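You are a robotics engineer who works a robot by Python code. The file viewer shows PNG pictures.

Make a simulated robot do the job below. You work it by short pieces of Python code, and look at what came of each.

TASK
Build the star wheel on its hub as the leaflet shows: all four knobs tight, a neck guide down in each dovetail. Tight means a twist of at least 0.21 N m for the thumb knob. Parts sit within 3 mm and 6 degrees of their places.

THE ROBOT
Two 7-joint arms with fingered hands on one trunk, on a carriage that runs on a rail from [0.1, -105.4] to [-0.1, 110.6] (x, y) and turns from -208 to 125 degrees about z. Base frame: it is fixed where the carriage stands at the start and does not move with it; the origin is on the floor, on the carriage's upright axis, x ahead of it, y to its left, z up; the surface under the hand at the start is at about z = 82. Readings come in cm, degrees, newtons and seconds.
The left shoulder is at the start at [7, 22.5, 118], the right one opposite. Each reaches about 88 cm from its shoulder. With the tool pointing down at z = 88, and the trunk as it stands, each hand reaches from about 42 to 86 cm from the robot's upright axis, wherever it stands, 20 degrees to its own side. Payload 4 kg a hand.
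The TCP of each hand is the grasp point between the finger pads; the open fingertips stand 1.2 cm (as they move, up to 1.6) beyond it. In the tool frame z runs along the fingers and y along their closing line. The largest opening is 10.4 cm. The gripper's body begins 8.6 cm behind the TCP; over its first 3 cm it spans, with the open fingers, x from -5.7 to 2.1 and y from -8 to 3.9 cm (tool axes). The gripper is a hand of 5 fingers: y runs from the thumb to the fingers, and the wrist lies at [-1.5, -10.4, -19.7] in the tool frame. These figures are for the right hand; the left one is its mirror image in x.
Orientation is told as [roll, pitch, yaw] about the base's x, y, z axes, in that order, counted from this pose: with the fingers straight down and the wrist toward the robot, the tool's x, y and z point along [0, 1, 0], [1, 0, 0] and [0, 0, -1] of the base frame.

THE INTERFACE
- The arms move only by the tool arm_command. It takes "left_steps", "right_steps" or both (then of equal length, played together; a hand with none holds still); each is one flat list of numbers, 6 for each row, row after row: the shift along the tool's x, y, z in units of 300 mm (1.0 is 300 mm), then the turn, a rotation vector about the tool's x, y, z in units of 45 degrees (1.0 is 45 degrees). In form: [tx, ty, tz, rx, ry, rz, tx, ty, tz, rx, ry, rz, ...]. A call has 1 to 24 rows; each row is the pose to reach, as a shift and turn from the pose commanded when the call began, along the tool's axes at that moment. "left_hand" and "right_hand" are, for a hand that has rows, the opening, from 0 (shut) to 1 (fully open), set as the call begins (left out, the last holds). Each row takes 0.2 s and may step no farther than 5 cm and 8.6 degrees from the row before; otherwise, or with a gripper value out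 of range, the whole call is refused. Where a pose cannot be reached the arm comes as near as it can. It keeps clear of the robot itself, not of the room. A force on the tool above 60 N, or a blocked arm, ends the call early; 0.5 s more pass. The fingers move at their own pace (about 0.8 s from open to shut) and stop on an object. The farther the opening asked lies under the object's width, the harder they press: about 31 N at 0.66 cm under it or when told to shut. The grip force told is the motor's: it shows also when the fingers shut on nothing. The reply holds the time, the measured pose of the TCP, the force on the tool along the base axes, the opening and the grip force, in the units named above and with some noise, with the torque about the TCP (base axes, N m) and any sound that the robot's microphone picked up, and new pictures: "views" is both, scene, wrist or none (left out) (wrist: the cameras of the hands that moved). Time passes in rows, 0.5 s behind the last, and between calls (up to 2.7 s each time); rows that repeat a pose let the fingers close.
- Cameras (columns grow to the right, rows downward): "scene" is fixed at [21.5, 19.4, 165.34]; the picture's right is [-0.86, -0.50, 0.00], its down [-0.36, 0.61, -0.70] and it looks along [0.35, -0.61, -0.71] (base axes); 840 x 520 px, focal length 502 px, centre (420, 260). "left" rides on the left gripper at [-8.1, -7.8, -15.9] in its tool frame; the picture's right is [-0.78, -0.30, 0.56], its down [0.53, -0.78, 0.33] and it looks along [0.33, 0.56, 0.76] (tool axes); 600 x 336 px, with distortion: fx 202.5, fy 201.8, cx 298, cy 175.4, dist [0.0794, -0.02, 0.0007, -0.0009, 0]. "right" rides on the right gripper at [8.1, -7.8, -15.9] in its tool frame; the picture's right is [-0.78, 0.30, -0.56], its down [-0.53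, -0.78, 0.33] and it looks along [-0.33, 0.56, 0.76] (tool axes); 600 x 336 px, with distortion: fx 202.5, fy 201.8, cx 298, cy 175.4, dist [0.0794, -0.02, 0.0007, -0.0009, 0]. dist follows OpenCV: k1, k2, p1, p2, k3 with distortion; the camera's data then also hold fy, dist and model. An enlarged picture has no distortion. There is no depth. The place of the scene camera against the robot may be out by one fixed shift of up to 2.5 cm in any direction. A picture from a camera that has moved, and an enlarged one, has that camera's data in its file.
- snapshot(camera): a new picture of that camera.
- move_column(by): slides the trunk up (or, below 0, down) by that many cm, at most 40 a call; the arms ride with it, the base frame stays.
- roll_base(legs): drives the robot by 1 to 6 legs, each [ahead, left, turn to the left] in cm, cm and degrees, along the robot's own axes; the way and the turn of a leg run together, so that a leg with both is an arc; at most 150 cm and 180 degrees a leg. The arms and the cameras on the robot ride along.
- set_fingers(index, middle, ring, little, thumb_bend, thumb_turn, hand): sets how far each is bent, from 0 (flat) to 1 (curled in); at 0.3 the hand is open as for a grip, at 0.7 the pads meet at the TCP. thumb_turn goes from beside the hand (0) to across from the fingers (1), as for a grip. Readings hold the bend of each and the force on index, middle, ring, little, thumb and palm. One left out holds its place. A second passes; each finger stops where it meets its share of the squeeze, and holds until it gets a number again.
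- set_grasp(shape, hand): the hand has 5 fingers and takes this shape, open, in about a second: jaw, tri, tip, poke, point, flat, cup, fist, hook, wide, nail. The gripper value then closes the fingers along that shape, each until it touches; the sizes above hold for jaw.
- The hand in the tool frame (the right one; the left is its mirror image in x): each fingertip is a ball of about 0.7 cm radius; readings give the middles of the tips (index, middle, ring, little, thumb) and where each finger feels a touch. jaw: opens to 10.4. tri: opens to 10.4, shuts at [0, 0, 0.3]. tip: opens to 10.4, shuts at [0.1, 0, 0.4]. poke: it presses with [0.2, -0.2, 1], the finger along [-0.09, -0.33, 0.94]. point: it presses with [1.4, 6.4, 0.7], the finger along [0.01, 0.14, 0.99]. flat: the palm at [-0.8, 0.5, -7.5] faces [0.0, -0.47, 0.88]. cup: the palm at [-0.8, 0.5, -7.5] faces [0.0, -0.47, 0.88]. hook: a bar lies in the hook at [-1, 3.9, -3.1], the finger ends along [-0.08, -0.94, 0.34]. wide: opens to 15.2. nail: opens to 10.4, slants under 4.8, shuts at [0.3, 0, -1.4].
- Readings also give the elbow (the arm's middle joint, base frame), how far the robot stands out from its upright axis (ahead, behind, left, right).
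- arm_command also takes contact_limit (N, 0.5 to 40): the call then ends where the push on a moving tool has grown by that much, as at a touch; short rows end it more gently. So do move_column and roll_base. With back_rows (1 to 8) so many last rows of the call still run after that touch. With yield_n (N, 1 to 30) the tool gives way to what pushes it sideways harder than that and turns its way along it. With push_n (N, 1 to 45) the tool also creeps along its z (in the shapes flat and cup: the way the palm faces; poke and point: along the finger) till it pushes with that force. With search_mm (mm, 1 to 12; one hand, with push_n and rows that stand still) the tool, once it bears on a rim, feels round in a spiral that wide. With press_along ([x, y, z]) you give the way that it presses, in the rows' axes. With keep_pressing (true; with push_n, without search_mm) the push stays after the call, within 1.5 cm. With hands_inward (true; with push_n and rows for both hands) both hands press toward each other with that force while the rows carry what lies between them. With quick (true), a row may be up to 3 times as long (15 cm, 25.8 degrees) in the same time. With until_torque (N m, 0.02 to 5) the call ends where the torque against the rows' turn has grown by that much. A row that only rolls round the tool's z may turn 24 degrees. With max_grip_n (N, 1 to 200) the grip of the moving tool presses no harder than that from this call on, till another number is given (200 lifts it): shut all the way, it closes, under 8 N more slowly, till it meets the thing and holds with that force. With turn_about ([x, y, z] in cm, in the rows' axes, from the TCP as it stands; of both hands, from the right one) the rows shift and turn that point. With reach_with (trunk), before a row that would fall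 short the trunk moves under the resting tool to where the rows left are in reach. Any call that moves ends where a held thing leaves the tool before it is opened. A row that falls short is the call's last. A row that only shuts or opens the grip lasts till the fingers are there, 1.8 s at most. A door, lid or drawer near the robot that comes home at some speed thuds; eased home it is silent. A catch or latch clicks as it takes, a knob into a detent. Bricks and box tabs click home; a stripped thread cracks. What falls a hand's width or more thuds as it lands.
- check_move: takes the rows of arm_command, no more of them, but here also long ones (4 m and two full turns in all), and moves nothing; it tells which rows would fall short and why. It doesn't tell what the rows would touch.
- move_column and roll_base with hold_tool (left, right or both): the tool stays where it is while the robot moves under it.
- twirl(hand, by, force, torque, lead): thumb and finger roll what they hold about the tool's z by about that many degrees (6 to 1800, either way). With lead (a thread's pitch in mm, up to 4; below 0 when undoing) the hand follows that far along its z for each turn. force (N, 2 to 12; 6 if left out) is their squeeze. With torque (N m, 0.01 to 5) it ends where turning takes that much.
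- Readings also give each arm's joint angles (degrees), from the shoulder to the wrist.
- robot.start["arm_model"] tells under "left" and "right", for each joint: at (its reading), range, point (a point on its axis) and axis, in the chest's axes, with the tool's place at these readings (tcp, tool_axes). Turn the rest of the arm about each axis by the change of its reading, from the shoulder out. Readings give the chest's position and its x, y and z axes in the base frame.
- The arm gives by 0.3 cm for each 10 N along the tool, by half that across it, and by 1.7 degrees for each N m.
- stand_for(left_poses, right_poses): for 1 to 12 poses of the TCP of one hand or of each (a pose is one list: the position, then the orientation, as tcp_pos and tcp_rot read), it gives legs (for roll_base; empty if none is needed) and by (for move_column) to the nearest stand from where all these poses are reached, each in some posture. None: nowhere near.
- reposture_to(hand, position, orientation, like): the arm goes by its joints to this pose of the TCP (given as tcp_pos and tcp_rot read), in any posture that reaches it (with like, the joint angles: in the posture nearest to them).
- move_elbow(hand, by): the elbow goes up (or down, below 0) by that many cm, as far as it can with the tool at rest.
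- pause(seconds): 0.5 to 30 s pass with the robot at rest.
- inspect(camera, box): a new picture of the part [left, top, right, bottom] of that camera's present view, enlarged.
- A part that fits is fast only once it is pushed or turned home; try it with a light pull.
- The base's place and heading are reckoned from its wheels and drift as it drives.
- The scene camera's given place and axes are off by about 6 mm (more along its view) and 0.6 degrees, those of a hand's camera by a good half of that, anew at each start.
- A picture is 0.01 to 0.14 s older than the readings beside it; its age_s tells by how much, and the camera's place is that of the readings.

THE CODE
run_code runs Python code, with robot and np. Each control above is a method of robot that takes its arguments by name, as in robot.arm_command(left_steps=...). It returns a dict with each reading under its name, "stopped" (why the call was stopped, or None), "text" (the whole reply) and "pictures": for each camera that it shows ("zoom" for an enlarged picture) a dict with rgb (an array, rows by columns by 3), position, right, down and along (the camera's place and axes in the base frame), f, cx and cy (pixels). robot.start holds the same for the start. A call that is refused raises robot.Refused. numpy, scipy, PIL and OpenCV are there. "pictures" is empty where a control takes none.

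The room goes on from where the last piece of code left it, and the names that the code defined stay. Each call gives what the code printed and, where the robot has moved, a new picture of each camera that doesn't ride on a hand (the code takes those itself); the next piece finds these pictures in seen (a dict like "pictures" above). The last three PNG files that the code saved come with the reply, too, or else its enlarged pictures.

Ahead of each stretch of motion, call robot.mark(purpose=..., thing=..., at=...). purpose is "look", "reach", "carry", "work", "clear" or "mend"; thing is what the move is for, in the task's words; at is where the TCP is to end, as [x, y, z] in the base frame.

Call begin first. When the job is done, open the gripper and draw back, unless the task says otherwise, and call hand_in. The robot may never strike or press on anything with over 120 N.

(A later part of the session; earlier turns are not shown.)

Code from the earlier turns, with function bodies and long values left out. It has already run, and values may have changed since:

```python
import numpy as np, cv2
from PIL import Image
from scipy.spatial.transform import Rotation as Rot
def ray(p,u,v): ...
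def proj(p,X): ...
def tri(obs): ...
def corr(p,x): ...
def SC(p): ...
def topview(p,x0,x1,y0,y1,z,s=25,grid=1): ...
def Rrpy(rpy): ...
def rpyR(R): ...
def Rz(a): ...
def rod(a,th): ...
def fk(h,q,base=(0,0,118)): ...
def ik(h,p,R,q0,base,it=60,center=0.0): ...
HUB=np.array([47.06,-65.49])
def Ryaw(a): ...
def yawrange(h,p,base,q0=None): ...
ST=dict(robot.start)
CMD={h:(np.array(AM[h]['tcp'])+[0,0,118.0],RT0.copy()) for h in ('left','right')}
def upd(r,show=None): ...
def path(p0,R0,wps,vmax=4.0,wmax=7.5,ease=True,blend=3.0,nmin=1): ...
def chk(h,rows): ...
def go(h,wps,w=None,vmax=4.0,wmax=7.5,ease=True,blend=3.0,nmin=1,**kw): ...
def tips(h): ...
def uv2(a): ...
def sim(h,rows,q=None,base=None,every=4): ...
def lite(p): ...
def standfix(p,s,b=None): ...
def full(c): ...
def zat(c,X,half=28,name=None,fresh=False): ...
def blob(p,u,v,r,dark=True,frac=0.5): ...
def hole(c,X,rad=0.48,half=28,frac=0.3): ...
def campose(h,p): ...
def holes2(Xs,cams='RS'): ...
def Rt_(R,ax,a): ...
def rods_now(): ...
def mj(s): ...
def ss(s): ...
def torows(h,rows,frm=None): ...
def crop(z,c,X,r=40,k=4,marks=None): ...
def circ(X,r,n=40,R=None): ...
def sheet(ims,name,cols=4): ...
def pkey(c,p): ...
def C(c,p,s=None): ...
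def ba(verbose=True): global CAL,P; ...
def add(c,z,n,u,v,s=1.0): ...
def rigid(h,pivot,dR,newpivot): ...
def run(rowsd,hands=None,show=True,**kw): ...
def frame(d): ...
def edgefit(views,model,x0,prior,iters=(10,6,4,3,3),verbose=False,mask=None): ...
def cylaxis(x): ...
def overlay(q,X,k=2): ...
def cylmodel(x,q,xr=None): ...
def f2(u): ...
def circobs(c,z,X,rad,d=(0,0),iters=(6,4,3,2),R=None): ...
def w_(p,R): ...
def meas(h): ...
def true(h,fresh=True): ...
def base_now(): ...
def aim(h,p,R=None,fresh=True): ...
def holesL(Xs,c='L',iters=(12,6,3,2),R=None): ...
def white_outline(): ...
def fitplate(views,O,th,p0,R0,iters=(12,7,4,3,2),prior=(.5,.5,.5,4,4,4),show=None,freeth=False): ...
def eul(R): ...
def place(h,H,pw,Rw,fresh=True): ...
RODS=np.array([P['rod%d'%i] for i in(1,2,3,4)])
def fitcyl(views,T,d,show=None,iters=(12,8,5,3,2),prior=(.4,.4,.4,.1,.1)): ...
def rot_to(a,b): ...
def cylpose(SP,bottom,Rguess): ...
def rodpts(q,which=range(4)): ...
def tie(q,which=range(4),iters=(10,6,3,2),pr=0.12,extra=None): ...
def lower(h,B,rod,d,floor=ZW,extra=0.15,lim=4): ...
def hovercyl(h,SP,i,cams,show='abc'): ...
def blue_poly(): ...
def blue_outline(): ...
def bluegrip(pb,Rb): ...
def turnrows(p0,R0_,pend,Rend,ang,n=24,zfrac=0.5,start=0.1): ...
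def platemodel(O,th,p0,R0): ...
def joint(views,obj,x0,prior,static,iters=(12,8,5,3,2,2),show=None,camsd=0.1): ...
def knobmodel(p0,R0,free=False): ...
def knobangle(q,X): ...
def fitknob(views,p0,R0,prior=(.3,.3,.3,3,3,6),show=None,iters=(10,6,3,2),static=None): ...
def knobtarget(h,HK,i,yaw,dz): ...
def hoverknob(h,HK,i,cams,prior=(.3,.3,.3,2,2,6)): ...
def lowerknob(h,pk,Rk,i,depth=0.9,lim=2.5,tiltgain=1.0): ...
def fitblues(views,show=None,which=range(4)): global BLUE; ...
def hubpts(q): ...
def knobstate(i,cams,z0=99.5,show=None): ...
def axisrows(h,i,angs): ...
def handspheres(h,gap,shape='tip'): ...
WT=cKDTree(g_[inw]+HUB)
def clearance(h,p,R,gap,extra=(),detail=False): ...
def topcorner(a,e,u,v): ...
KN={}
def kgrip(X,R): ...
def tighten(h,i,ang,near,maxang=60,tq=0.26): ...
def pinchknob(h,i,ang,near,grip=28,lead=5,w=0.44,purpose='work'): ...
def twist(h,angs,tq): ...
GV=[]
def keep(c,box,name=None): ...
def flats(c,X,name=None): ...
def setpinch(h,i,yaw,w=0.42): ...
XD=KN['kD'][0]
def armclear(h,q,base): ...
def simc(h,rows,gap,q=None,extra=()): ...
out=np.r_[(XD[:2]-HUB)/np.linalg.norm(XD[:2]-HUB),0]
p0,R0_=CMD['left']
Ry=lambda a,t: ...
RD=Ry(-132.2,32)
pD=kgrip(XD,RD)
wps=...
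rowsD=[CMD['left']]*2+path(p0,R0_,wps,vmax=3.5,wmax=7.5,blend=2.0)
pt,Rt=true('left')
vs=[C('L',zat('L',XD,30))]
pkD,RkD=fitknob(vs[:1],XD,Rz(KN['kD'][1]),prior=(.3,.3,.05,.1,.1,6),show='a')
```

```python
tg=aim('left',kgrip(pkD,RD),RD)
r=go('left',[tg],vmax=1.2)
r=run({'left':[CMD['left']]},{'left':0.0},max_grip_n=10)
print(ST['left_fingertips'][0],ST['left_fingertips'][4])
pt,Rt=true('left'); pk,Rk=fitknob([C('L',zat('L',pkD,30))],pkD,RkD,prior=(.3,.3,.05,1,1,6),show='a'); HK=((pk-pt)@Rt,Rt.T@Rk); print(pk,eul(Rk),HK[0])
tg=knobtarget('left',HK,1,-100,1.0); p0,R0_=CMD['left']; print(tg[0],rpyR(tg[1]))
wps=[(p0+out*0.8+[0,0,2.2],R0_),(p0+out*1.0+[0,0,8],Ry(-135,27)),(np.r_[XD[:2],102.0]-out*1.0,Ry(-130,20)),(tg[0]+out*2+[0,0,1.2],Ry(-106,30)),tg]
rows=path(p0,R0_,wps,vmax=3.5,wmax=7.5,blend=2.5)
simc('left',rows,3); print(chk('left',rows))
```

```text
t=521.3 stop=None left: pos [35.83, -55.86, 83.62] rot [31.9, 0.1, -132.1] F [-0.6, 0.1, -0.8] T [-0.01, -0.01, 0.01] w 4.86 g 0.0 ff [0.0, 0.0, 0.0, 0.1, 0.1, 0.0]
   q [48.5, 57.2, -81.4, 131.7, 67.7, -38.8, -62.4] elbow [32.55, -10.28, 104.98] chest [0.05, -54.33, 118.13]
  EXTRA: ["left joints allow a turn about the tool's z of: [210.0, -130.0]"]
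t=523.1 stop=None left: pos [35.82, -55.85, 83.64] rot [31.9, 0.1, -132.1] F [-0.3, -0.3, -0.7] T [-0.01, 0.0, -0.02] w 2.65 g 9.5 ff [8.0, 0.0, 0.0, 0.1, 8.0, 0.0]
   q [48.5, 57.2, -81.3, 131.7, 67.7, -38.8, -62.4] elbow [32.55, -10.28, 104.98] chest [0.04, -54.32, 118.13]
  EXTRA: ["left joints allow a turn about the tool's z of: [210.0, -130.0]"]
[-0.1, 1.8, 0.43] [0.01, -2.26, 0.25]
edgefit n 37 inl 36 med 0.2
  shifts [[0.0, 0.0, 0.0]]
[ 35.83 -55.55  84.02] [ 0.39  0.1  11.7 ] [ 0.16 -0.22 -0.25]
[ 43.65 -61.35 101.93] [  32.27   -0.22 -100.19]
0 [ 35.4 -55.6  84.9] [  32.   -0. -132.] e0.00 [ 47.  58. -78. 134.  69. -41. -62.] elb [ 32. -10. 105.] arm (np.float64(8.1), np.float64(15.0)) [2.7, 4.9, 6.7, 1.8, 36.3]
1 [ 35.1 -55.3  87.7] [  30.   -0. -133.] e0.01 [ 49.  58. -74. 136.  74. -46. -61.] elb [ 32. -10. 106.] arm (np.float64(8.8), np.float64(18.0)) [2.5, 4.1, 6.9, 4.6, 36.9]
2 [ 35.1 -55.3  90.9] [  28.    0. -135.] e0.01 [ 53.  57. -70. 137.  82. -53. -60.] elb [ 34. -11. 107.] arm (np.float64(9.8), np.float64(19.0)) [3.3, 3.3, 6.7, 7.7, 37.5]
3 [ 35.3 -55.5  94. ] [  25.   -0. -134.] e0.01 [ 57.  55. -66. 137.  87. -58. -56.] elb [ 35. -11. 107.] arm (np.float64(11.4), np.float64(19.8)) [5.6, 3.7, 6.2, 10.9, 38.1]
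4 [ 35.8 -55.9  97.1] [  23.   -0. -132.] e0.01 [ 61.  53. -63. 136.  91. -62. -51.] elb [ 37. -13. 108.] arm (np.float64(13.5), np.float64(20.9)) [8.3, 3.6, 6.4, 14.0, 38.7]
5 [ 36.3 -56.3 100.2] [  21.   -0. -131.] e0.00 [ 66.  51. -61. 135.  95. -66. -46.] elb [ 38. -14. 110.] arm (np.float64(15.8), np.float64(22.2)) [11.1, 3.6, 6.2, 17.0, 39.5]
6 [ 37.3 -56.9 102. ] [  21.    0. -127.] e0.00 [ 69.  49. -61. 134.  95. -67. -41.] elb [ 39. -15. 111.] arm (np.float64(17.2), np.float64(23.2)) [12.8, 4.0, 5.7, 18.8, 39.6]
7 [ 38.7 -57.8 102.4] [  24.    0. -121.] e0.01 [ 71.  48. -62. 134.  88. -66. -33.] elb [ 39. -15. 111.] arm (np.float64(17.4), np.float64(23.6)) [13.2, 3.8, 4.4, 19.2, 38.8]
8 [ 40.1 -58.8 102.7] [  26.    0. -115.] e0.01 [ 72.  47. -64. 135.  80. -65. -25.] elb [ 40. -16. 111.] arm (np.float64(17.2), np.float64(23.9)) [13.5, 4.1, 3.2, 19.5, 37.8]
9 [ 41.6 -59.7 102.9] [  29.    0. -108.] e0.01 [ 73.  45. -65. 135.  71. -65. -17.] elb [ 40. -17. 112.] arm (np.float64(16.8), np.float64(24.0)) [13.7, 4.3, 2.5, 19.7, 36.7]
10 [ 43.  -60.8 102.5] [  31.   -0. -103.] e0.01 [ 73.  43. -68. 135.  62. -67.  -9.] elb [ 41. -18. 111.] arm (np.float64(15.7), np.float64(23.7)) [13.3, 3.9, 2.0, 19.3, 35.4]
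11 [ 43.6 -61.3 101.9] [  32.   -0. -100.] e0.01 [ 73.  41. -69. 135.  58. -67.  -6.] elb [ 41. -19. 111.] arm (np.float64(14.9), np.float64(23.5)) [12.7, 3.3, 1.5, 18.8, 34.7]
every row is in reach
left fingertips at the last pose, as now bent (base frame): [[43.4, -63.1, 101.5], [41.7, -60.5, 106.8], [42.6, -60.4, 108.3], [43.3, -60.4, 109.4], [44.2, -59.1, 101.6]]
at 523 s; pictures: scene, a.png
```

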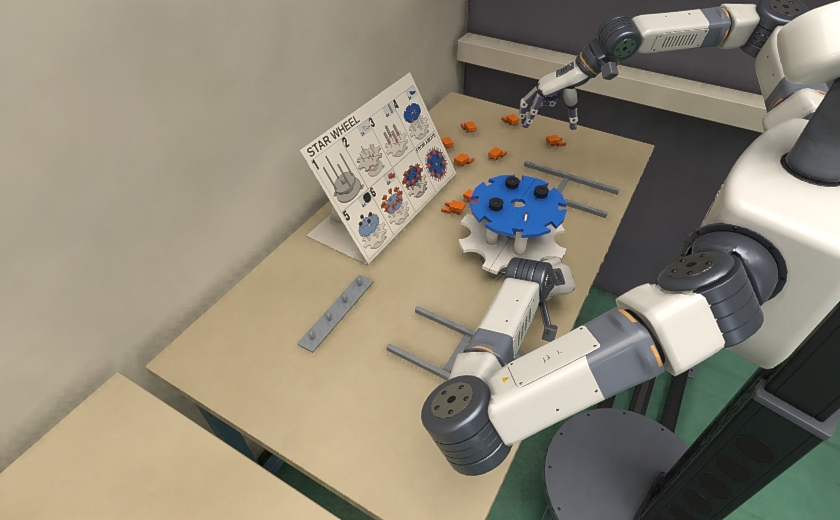

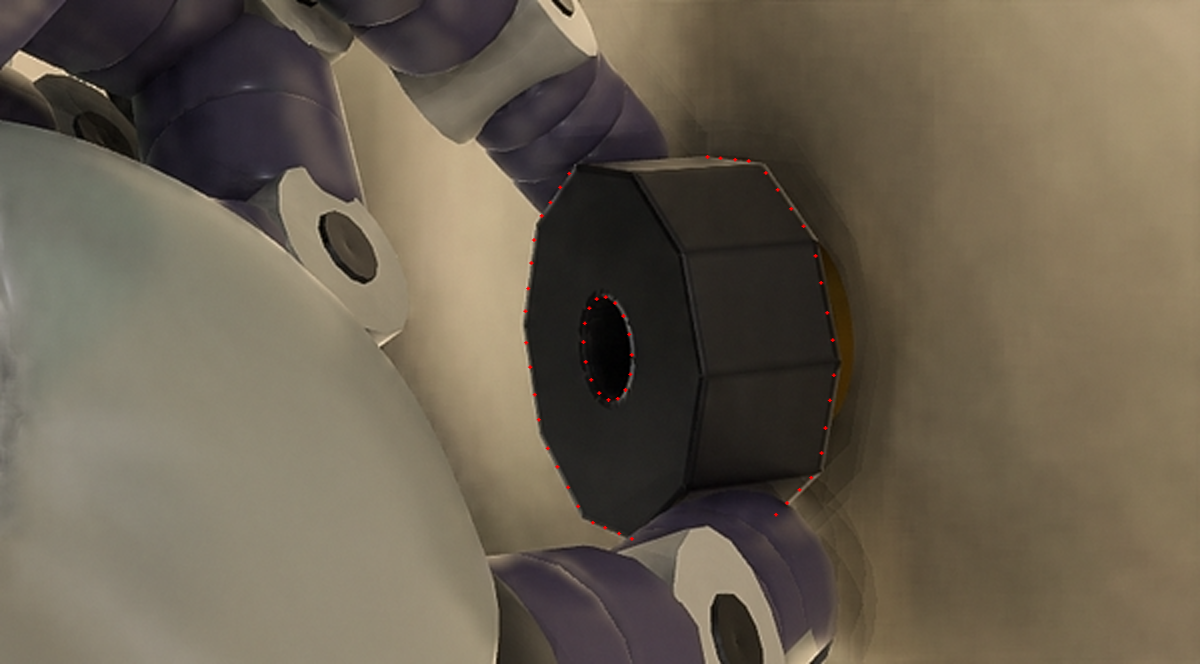

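```python
print(min(WT.query(p[:2])[0] for p,R in rows[:3]))
robot.mark(purpose='carry',thing='last knob onto its rod',at=[43.6,-61.2,99.8])
r=run({'left':rows})
pk,Rk=hoverknob('left',HK,1,'LRS')
```

```text
2.846608268995759
t=526.0 stop=None left: pos [43.56, -61.26, 101.85] rot [32.3, -0.2, -100.3] F [-0.7, -0.4, -0.3] T [-0.02, -0.02, -0.03] w 2.56 g 10.4 ff [8.3, 0.0, 0.1, 0.0, 8.2, 0.0]
   q [75.2, 42.3, -71.9, 134.9, 57.8, -65.7, -5.0] elbow [41.29, -18.58, 112.28] chest [0.04, -54.3, 118.15]
  EXTRA: ["left joints allow a turn about the tool's z of: [210.0, -40.0]"]
edgefit n 281 inl 271 med 0.26
  shifts [[-0.03, 0.0, -0.17], [-0.09, 0.01, -0.08], [-0.0, 0.0, -0.04]]
knob [ 43.46 -61.1  102.27] [ 0.04 -0.08 43.63] bottom-rod [-0.18 -0.1   1.07] in tool [ 0.23 -0.21 -0.35]
at 526 s; pictures: scene, a.png, b.png, c.png
```

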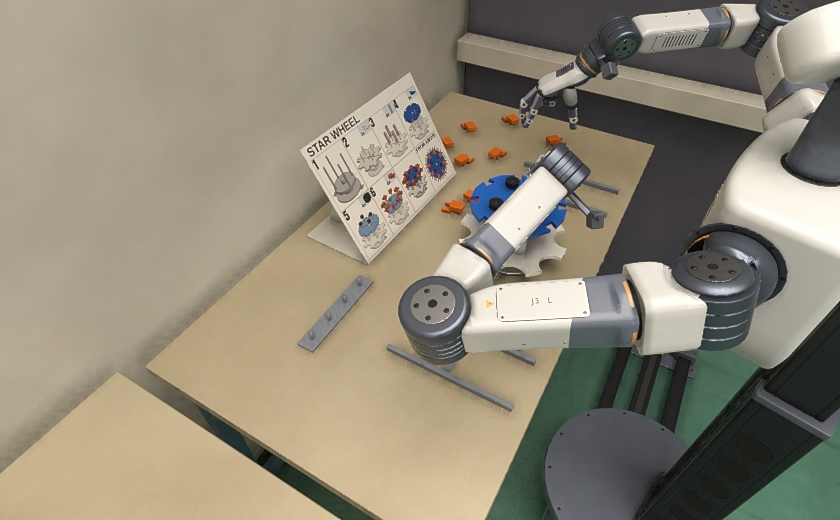

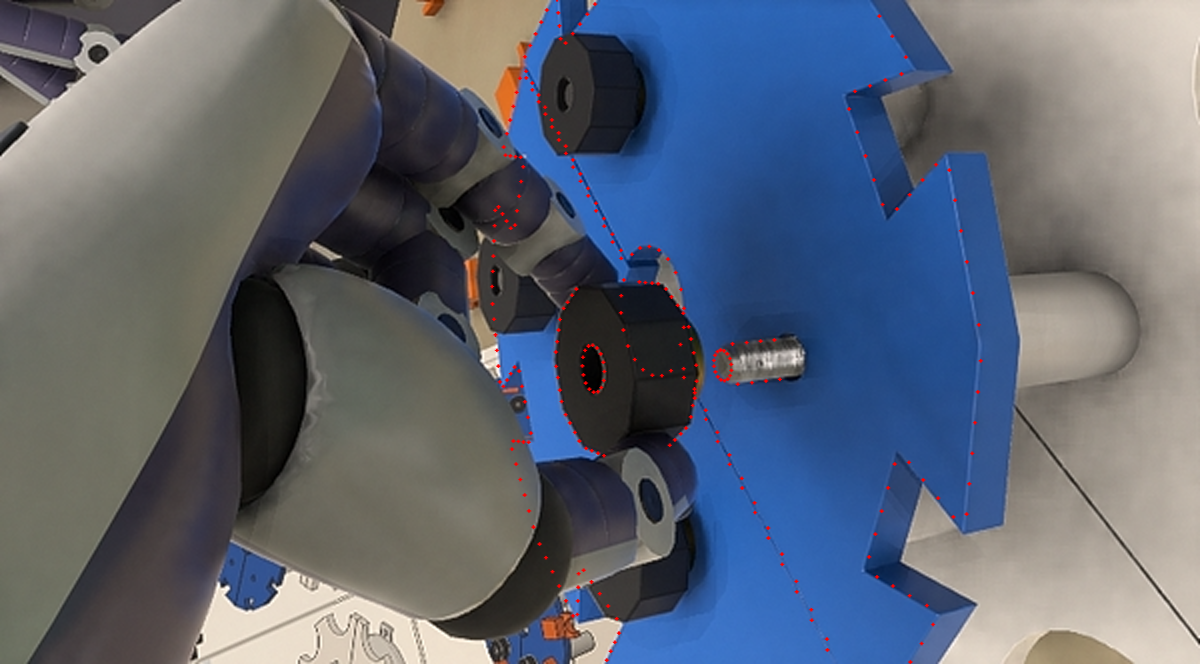

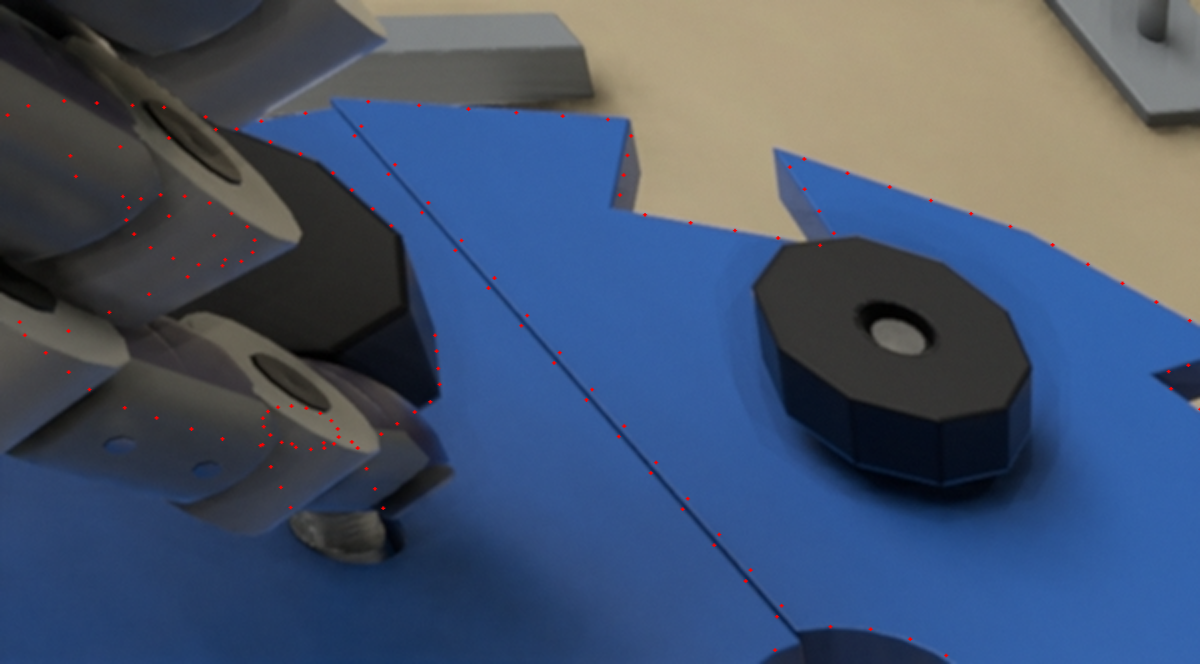

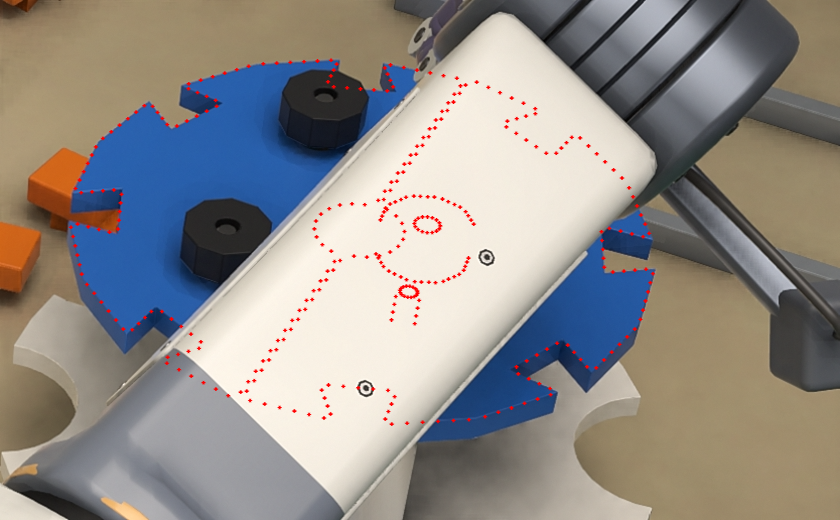

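```python
r=lowerknob('left',pk,Rk,1,depth=1.6)
pk2,Rk2=hoverknob('left',HK,1,'LR',prior=(.2,.2,.3,3,3,6))
pt,Rt=true('left'); print('true',pt,rpyR(Rt),'rod in tool',(np.r_[RODS[1][:2],99.6]-pt)@Rt)
```

```text
t=530.1 stop=stopped in row 18 (left hand): the force on the tool changed by as much as was asked; the commanded pose now lies on the row's line, as far along as the tool got left: pos [43.64, -61.14, 99.61] rot [32.2, -0.3, -100.4] F [-1.2, 0.2, 0.6] T [0.02, -0.03, 0.01] w 2.56 g 6.9 ff [5.7, 0.0, 0.1, 0.0, 6.2, 0.0]
   q [72.1, 43.0, -73.6, 134.8, 54.0, -63.8, -5.7] elbow [40.81, -17.93, 110.77] chest [0.03, -54.31, 118.14]
  EXTRA: ["left joints allow a turn about the tool's z of: [220.0, -120.0]", "stopped in row 18 (left hand): the force on the tool changed by as much as was asked; the commanded pose now lies on the row's line, as far along as the tool got"]
edgefit n 146 inl 136 med 0.32
  shifts [[0.07, -0.06, 0.01], [-0.08, 0.0, -0.07]]
knob [ 43.6  -60.91 100.06] [ 0.88  1.23 38.21] bottom-rod [-0.09  0.09 -1.15] in tool [ 0.1  -0.28 -0.26]
true [ 43.61 -61.2   99.79] [  32.38   -0.3  -100.45] rod in tool [-0.1  -0.2   0.15]
at 530 s; pictures: scene, a.png, b.png
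```

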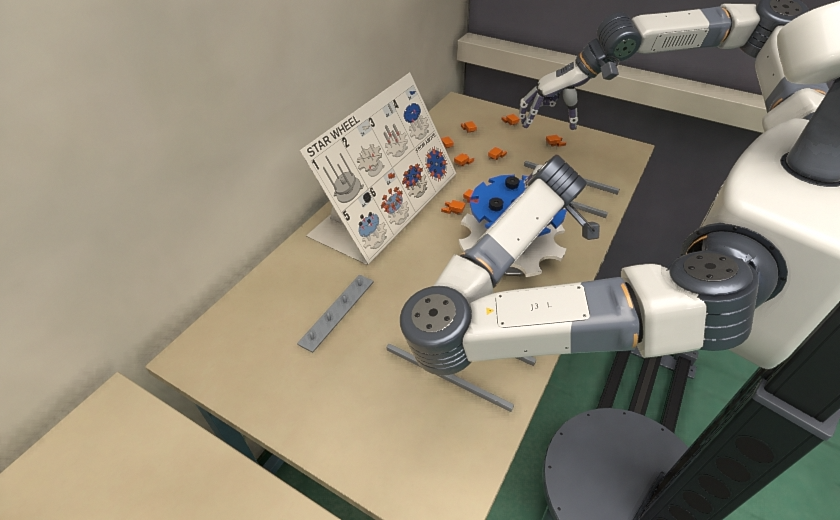

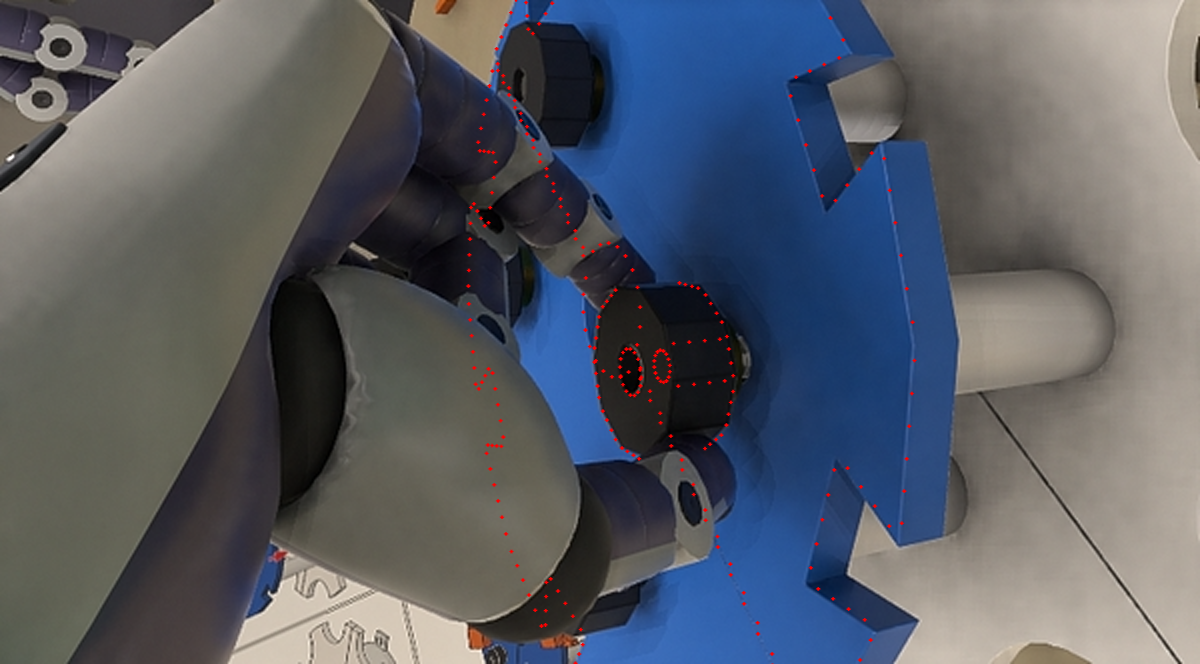

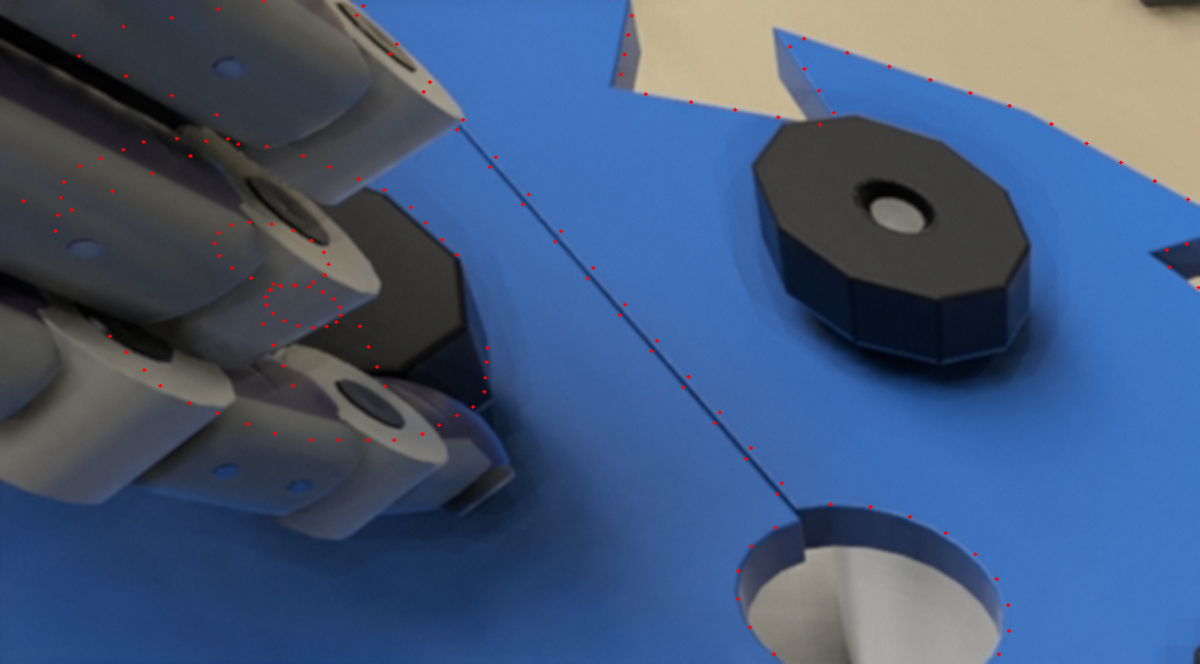

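```python
FREE=[]
R=Ryaw(-72); pw=np.r_[RODS[1][:2],99.68]-R@np.array([0,-0.15,0])
robot.mark(purpose='work',thing='last knob: run it down the thread',at=list(map(float,pw)))
tg=aim('left',pw,R); rows=[CMD['left']]*2+path(*CMD['left'],[tg],vmax=1,wmax=7)
print([clearance('left',p,R_,4.6,detail=True)['knobs'] for p,R_ in rows],chk('left',rows))
r=run({'left':rows},{'left':0.46})
pt,Rt=true('left'); print('true',pt,rpyR(Rt),'rod in tool',(np.r_[RODS[1][:2],99.6]-pt)@Rt)
ks=knobstate(1,'LR',z0=100.0,show='ab')
```

```text
[0.5, 0.5, 0.5, 0.5, 0.5, 0.5, 0.4, 0.4, 0.4, 0.4, 0.4] every row is in reach
left fingertips at the last pose, as now bent (base frame): [[44.5, -62.9, 99.1], [44.6, -60.7, 105.4], [46.1, -60.0, 106.0], [47.2, -59.4, 106.6], [43.2, -58.9, 99.2]]
t=533.6 stop=None left: pos [43.7, -61.22, 99.41] rot [0.1, 0.1, -71.8] F [0.5, 1.1, -0.4] T [-0.01, 0.01, -0.04] w 4.77 g 0.1 ff [0.0, 0.1, 0.0, 0.0, 0.1, 0.0]
   q [71.1, 39.0, -66.7, 123.8, 70.3, -72.7, 21.4] elbow [41.7, -20.03, 110.03] chest [0.05, -54.33, 118.14]
  EXTRA: ["left joints allow a turn about the tool's z of: [190.0, -140.0]"]
true [ 43.83 -61.05  99.56] [  0.26   0.06 -71.78] rod in tool [-0.16 -0.11 -0.04]
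edgefit n 167 inl 161 med 0.25
  shifts [[0.11, 0.12, -0.15], [-0.16, -0.0, -0.04]]
knob 1 [0.   0.02 2.44] angle [-1.51  0.5   8.1 ]
at 534 s; pictures: scene, a.png, b.png
```

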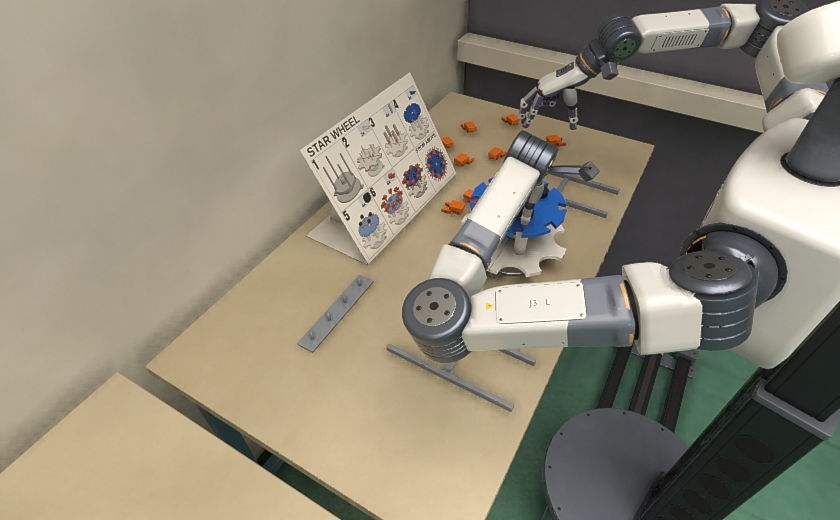

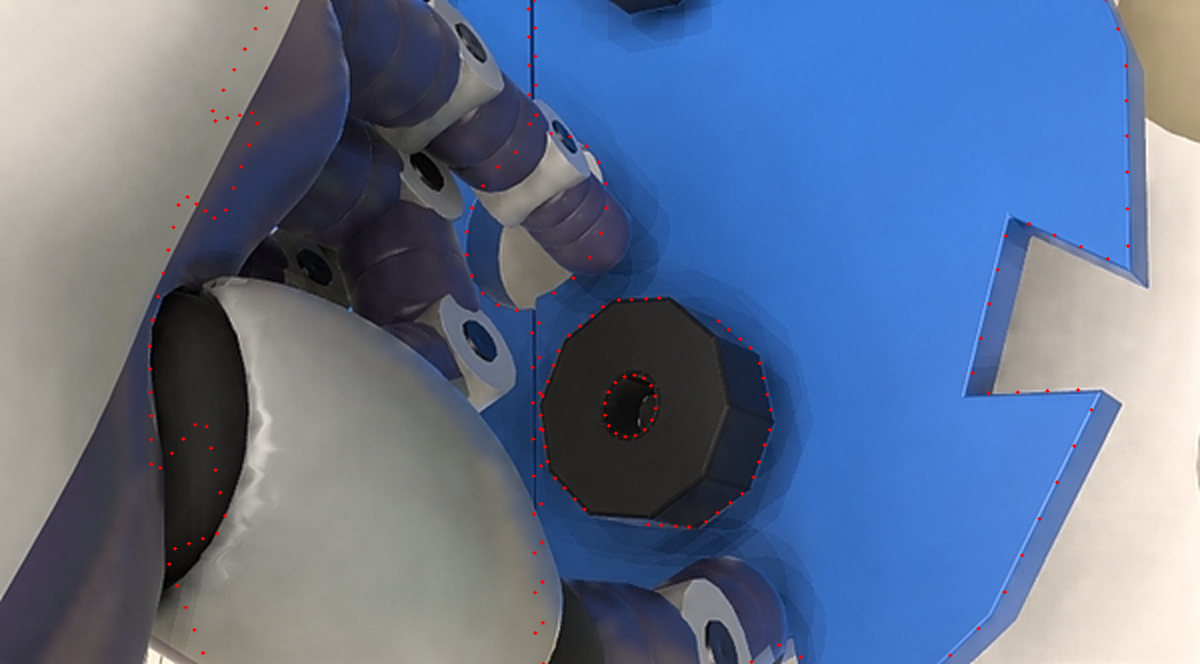

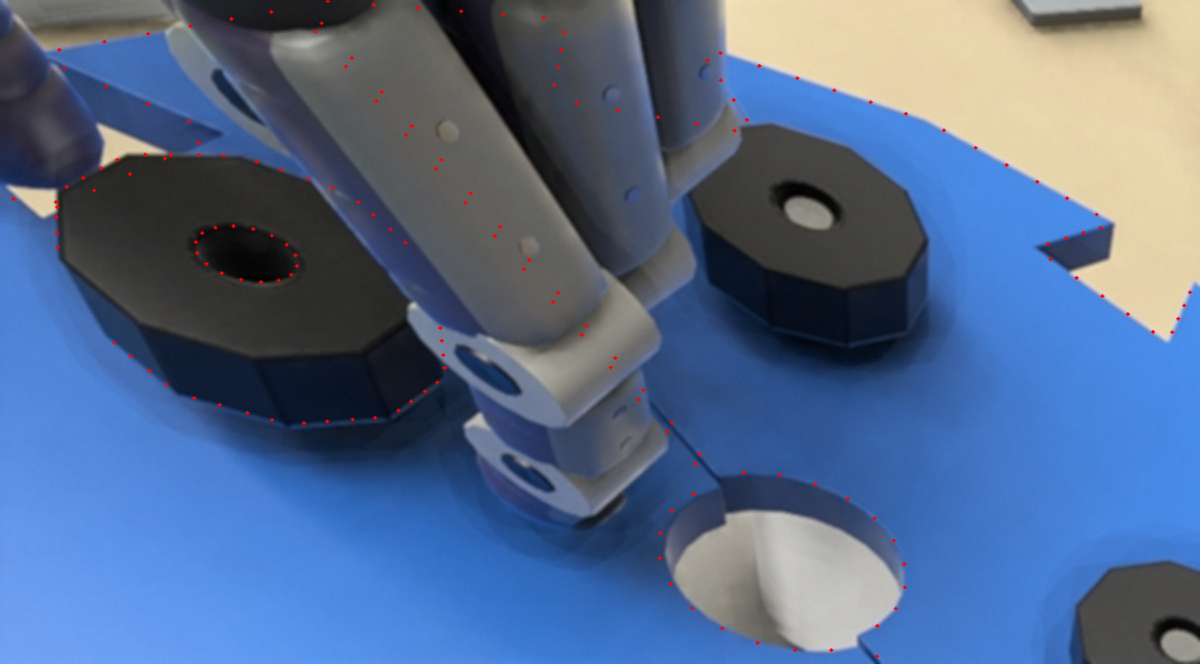

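```python
r=robot.twirl(hand='left',by=1800,force=6,torque=0.06,lead=1.25); upd(r,'left'); CMD['left']=meas('left')
pt,Rt=true('left'); print('true',pt,rpyR(Rt),'rod in tool',(np.r_[RODS[1][:2],99.6]-pt)@Rt)
ks=knobstate(1,'LR',z0=99.55); aD=flats('L',np.r_[RODS[1][:2],99.48],'a.png')
```

```text
t=589.7 stop=the twist at the wrist rose to the torque asked for left: pos [43.85, -61.15, 99.01] rot [0.2, 0.3, -72.0] F [-0.4, -0.2, 0.1] T [-0.01, 0.02, -0.03] w 2.86 g 0.0 ff [0.0, 0.1, 0.0, 0.0, 0.1, 0.0]
   q [70.7, 39.0, -67.0, 123.7, 69.7, -72.4, 21.3] elbow [41.69, -19.86, 109.77] chest [0.05, -54.33, 118.14]
  EXTRA: ['fingers rolled: 1067.0', 'strokes: 27', 'stopped: the twist at the wrist rose to the torque asked for']
true [ 43.78 -61.19  99.15] [  0.23   0.06 -71.96] rod in tool [-0.07 -0.23 -0.45]
edgefit n 153 inl 145 med 0.36
  shifts [[0.03, 0.05, -0.06], [-0.1, 0.05, -0.11]]
knob 1 [-0.05 -0.    1.94] angle [-0.02  0.32  6.11]
L [(5.27, 5.5), (5.26, 5.6), (5.26, 5.9), (5.26, 5.5), (5.25, 6.0), (3.54, 21.1)] [ 43.67 -60.97  99.35]
at 590 s; pictures: scene, a.png
```

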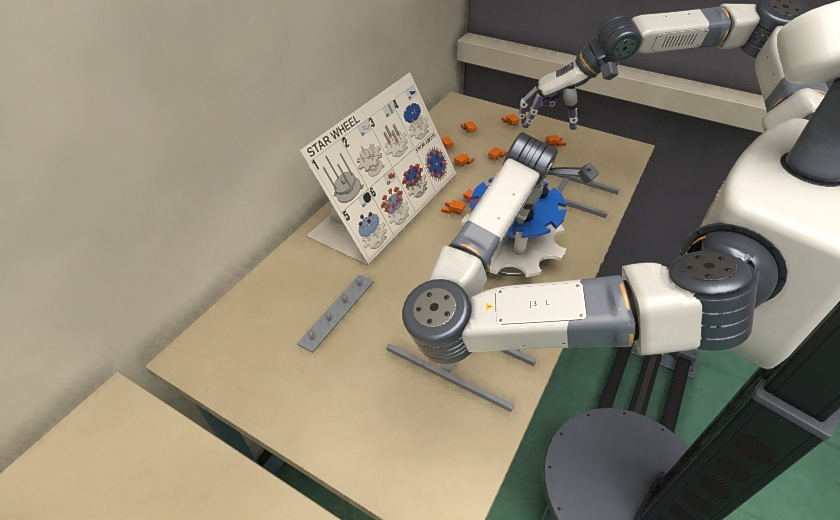

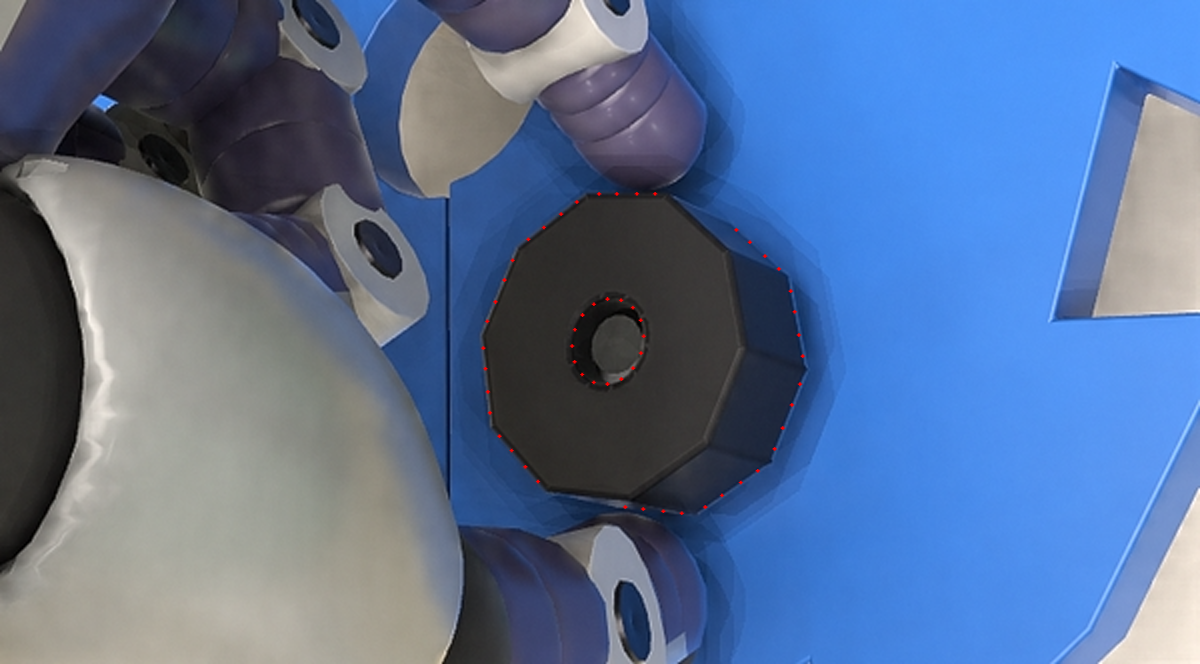

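```python
e=setpinch('left',1,-62.5)
p0,R0_=CMD['left']; tg=(p0+R0_@np.r_[e[:2]*0.6,0],R0_)
r=run({'left':[tg]*5},{'left':0.0},max_grip_n=28)
T0=ST['left_torque'][2]
r=twist('left',np.arange(3,45.1,3),0.3-max(T0,0))
a2=flats('L',np.r_[RODS[1][:2],99.48],'a.png')
```

```text
t=591.3 stop=None left: pos [43.82, -61.06, 99.07] rot [-0.4, 0.2, -62.3] F [0.1, -0.5, 0.4] T [-0.04, 0.06, 0.0] w 4.01 g 0.0 ff [0.0, 0.0, 0.0, 0.0, 0.0, 0.0]
   q [70.6, 38.5, -67.2, 126.3, 63.6, -75.9, 33.6] elbow [41.84, -20.27, 109.69] chest [0.04, -54.33, 118.14]
  EXTRA: ["left joints allow a turn about the tool's z of: [200.0, -130.0]"]
off [ 0.04 -0.04  0.11]
t=593.2 stop=None left: pos [43.94, -60.87, 99.14] rot [-0.2, 0.0, -62.4] F [1.5, 2.6, 0.4] T [-0.02, -0.01, -0.03] w 2.01 g 27.6 ff [26.3, 0.0, 0.0, 0.0, 26.3, 0.0]
   q [70.5, 38.6, -67.2, 126.2, 63.5, -75.8, 33.4] elbow [41.84, -20.27, 109.69] chest [0.08, -54.28, 118.14]
  EXTRA: ["left joints allow a turn about the tool's z of: [200.0, -130.0]"]
t=597.3 stop=None left: pos [44.09, -61.15, 99.23] rot [0.2, -0.2, -106.7] F [6.1, -1.8, 0.7] T [-0.04, -0.02, 0.23] w 1.99 g 28.4 ff [28.5, 0.0, 0.0, 0.0, 24.3, 0.0]
   q [70.7, 36.6, -65.0, 111.3, 94.8, -73.5, -24.4] elbow [42.08, -21.36, 109.62] chest [0.22, -54.41, 118.1]
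  EXTRA: ["left joints allow a turn about the tool's z of: [160.0, -210.0]"]
[-0.01, 1.8, 0.44] [0.05, -1.98, 0.27] [[-0.04, 1.5, 0.44], None, None, None, [0.0, -1.52, 0.31]]
L [(4.85, 7.1), (4.84, 7.1), (4.83, 6.9), (4.83, 7.0), (4.82, 7.1), (3.47, 25.4)] [ 43.62 -60.99  99.38]
at 597 s; pictures: scene, a.png
```

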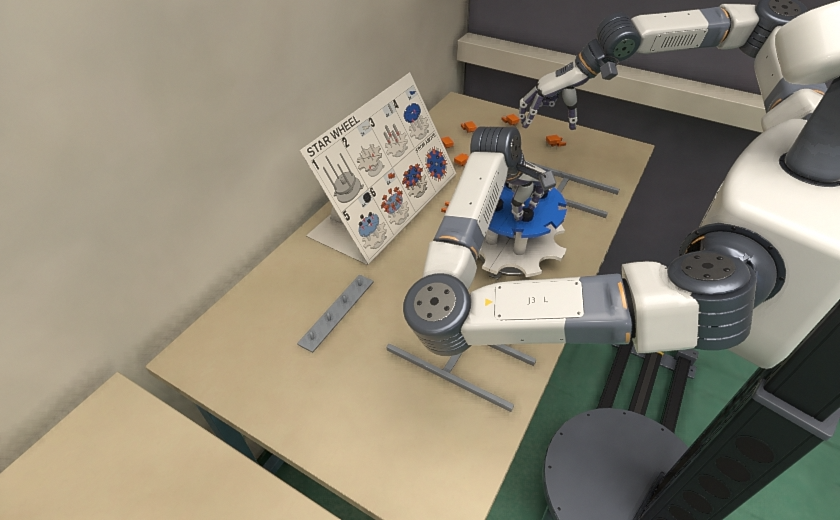

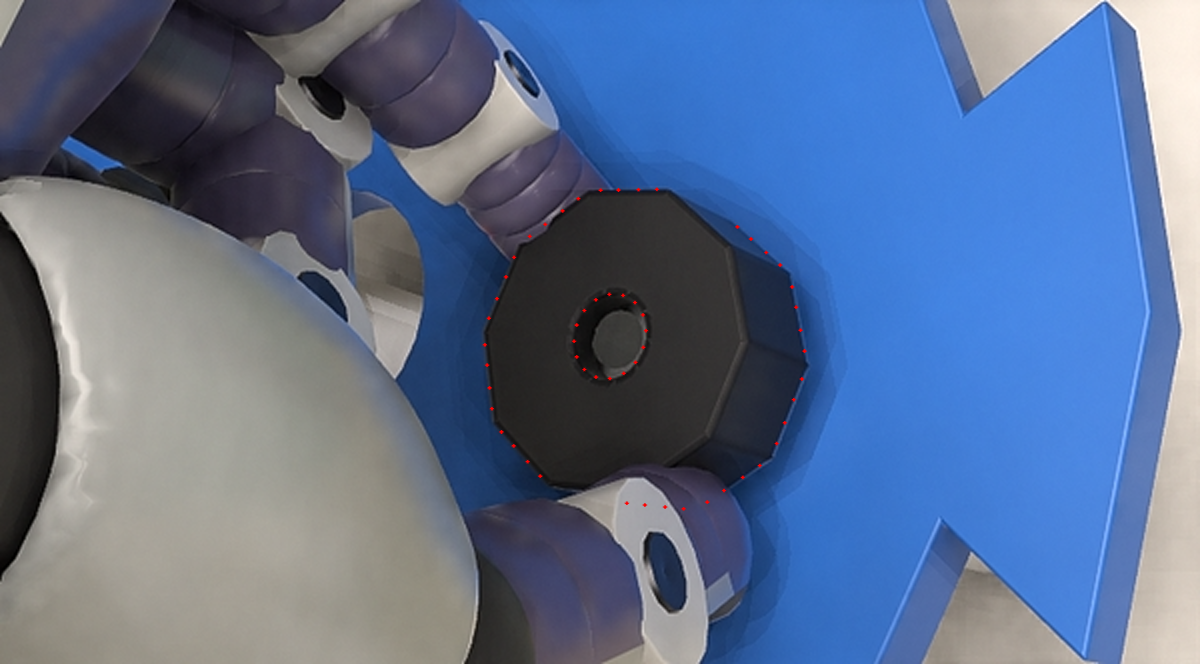

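```python
r=twist('left',np.arange(2,14.1,2),0.12)
a2=flats('L',np.r_[RODS[1][:2],99.48],'a.png')
```

```text
t=599.0 stop=None left: pos [44.11, -61.18, 99.15] rot [0.3, 0.0, -120.7] F [7.5, -5.5, -1.1] T [-0.07, -0.01, 0.31] w 1.99 g 27.7 ff [29.6, 0.0, 0.0, 0.0, 24.7, 0.0]
   q [70.8, 33.4, -64.2, 105.7, 101.7, -79.4, -39.8] elbow [42.8, -23.1, 109.34] chest [0.28, -54.42, 118.19]
  EXTRA: ["left joints allow a turn about the tool's z of: [150.0, -190.0]"]
[-0.01, 1.8, 0.44] [0.02, -1.92, 0.28] [[-0.08, 1.45, 0.4], None, None, None, [-0.17, -1.54, 0.34]]
L [(5.26, 32.0), (5.25, 32.2), (5.25, 31.9), (5.24, 32.3), (5.24, 32.1), (5.2, 32.4)] [ 43.57 -61.12  99.29]
at 599 s; pictures: scene, a.png
```

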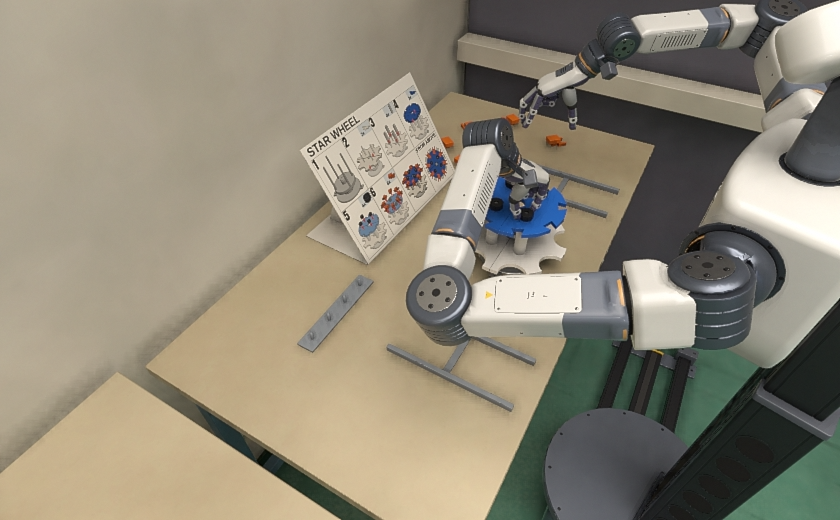

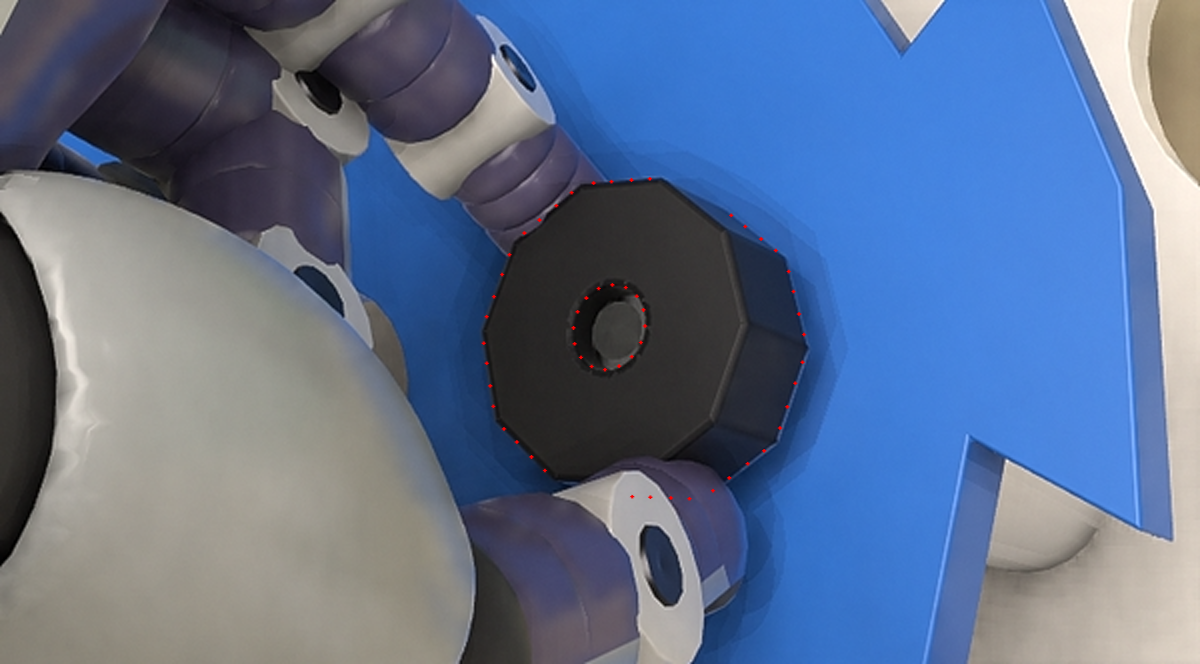

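```python
z=GV[0][1]; Image.fromarray(cv2.resize(z['rgb'][0:332,170:430],None,fx=3,fy=3,interpolation=cv2.INTER_CUBIC)).save('a.png')
z=GV[2][1]; Image.fromarray(cv2.resize(z['rgb'][0:332,160:420],None,fx=3,fy=3,interpolation=cv2.INTER_CUBIC)).save('b.png')
z=GV[6][1]; Image.fromarray(z['rgb']).save('c.png')
```

```text
at 599 s; pictures: a.png, b.png, c.png
```

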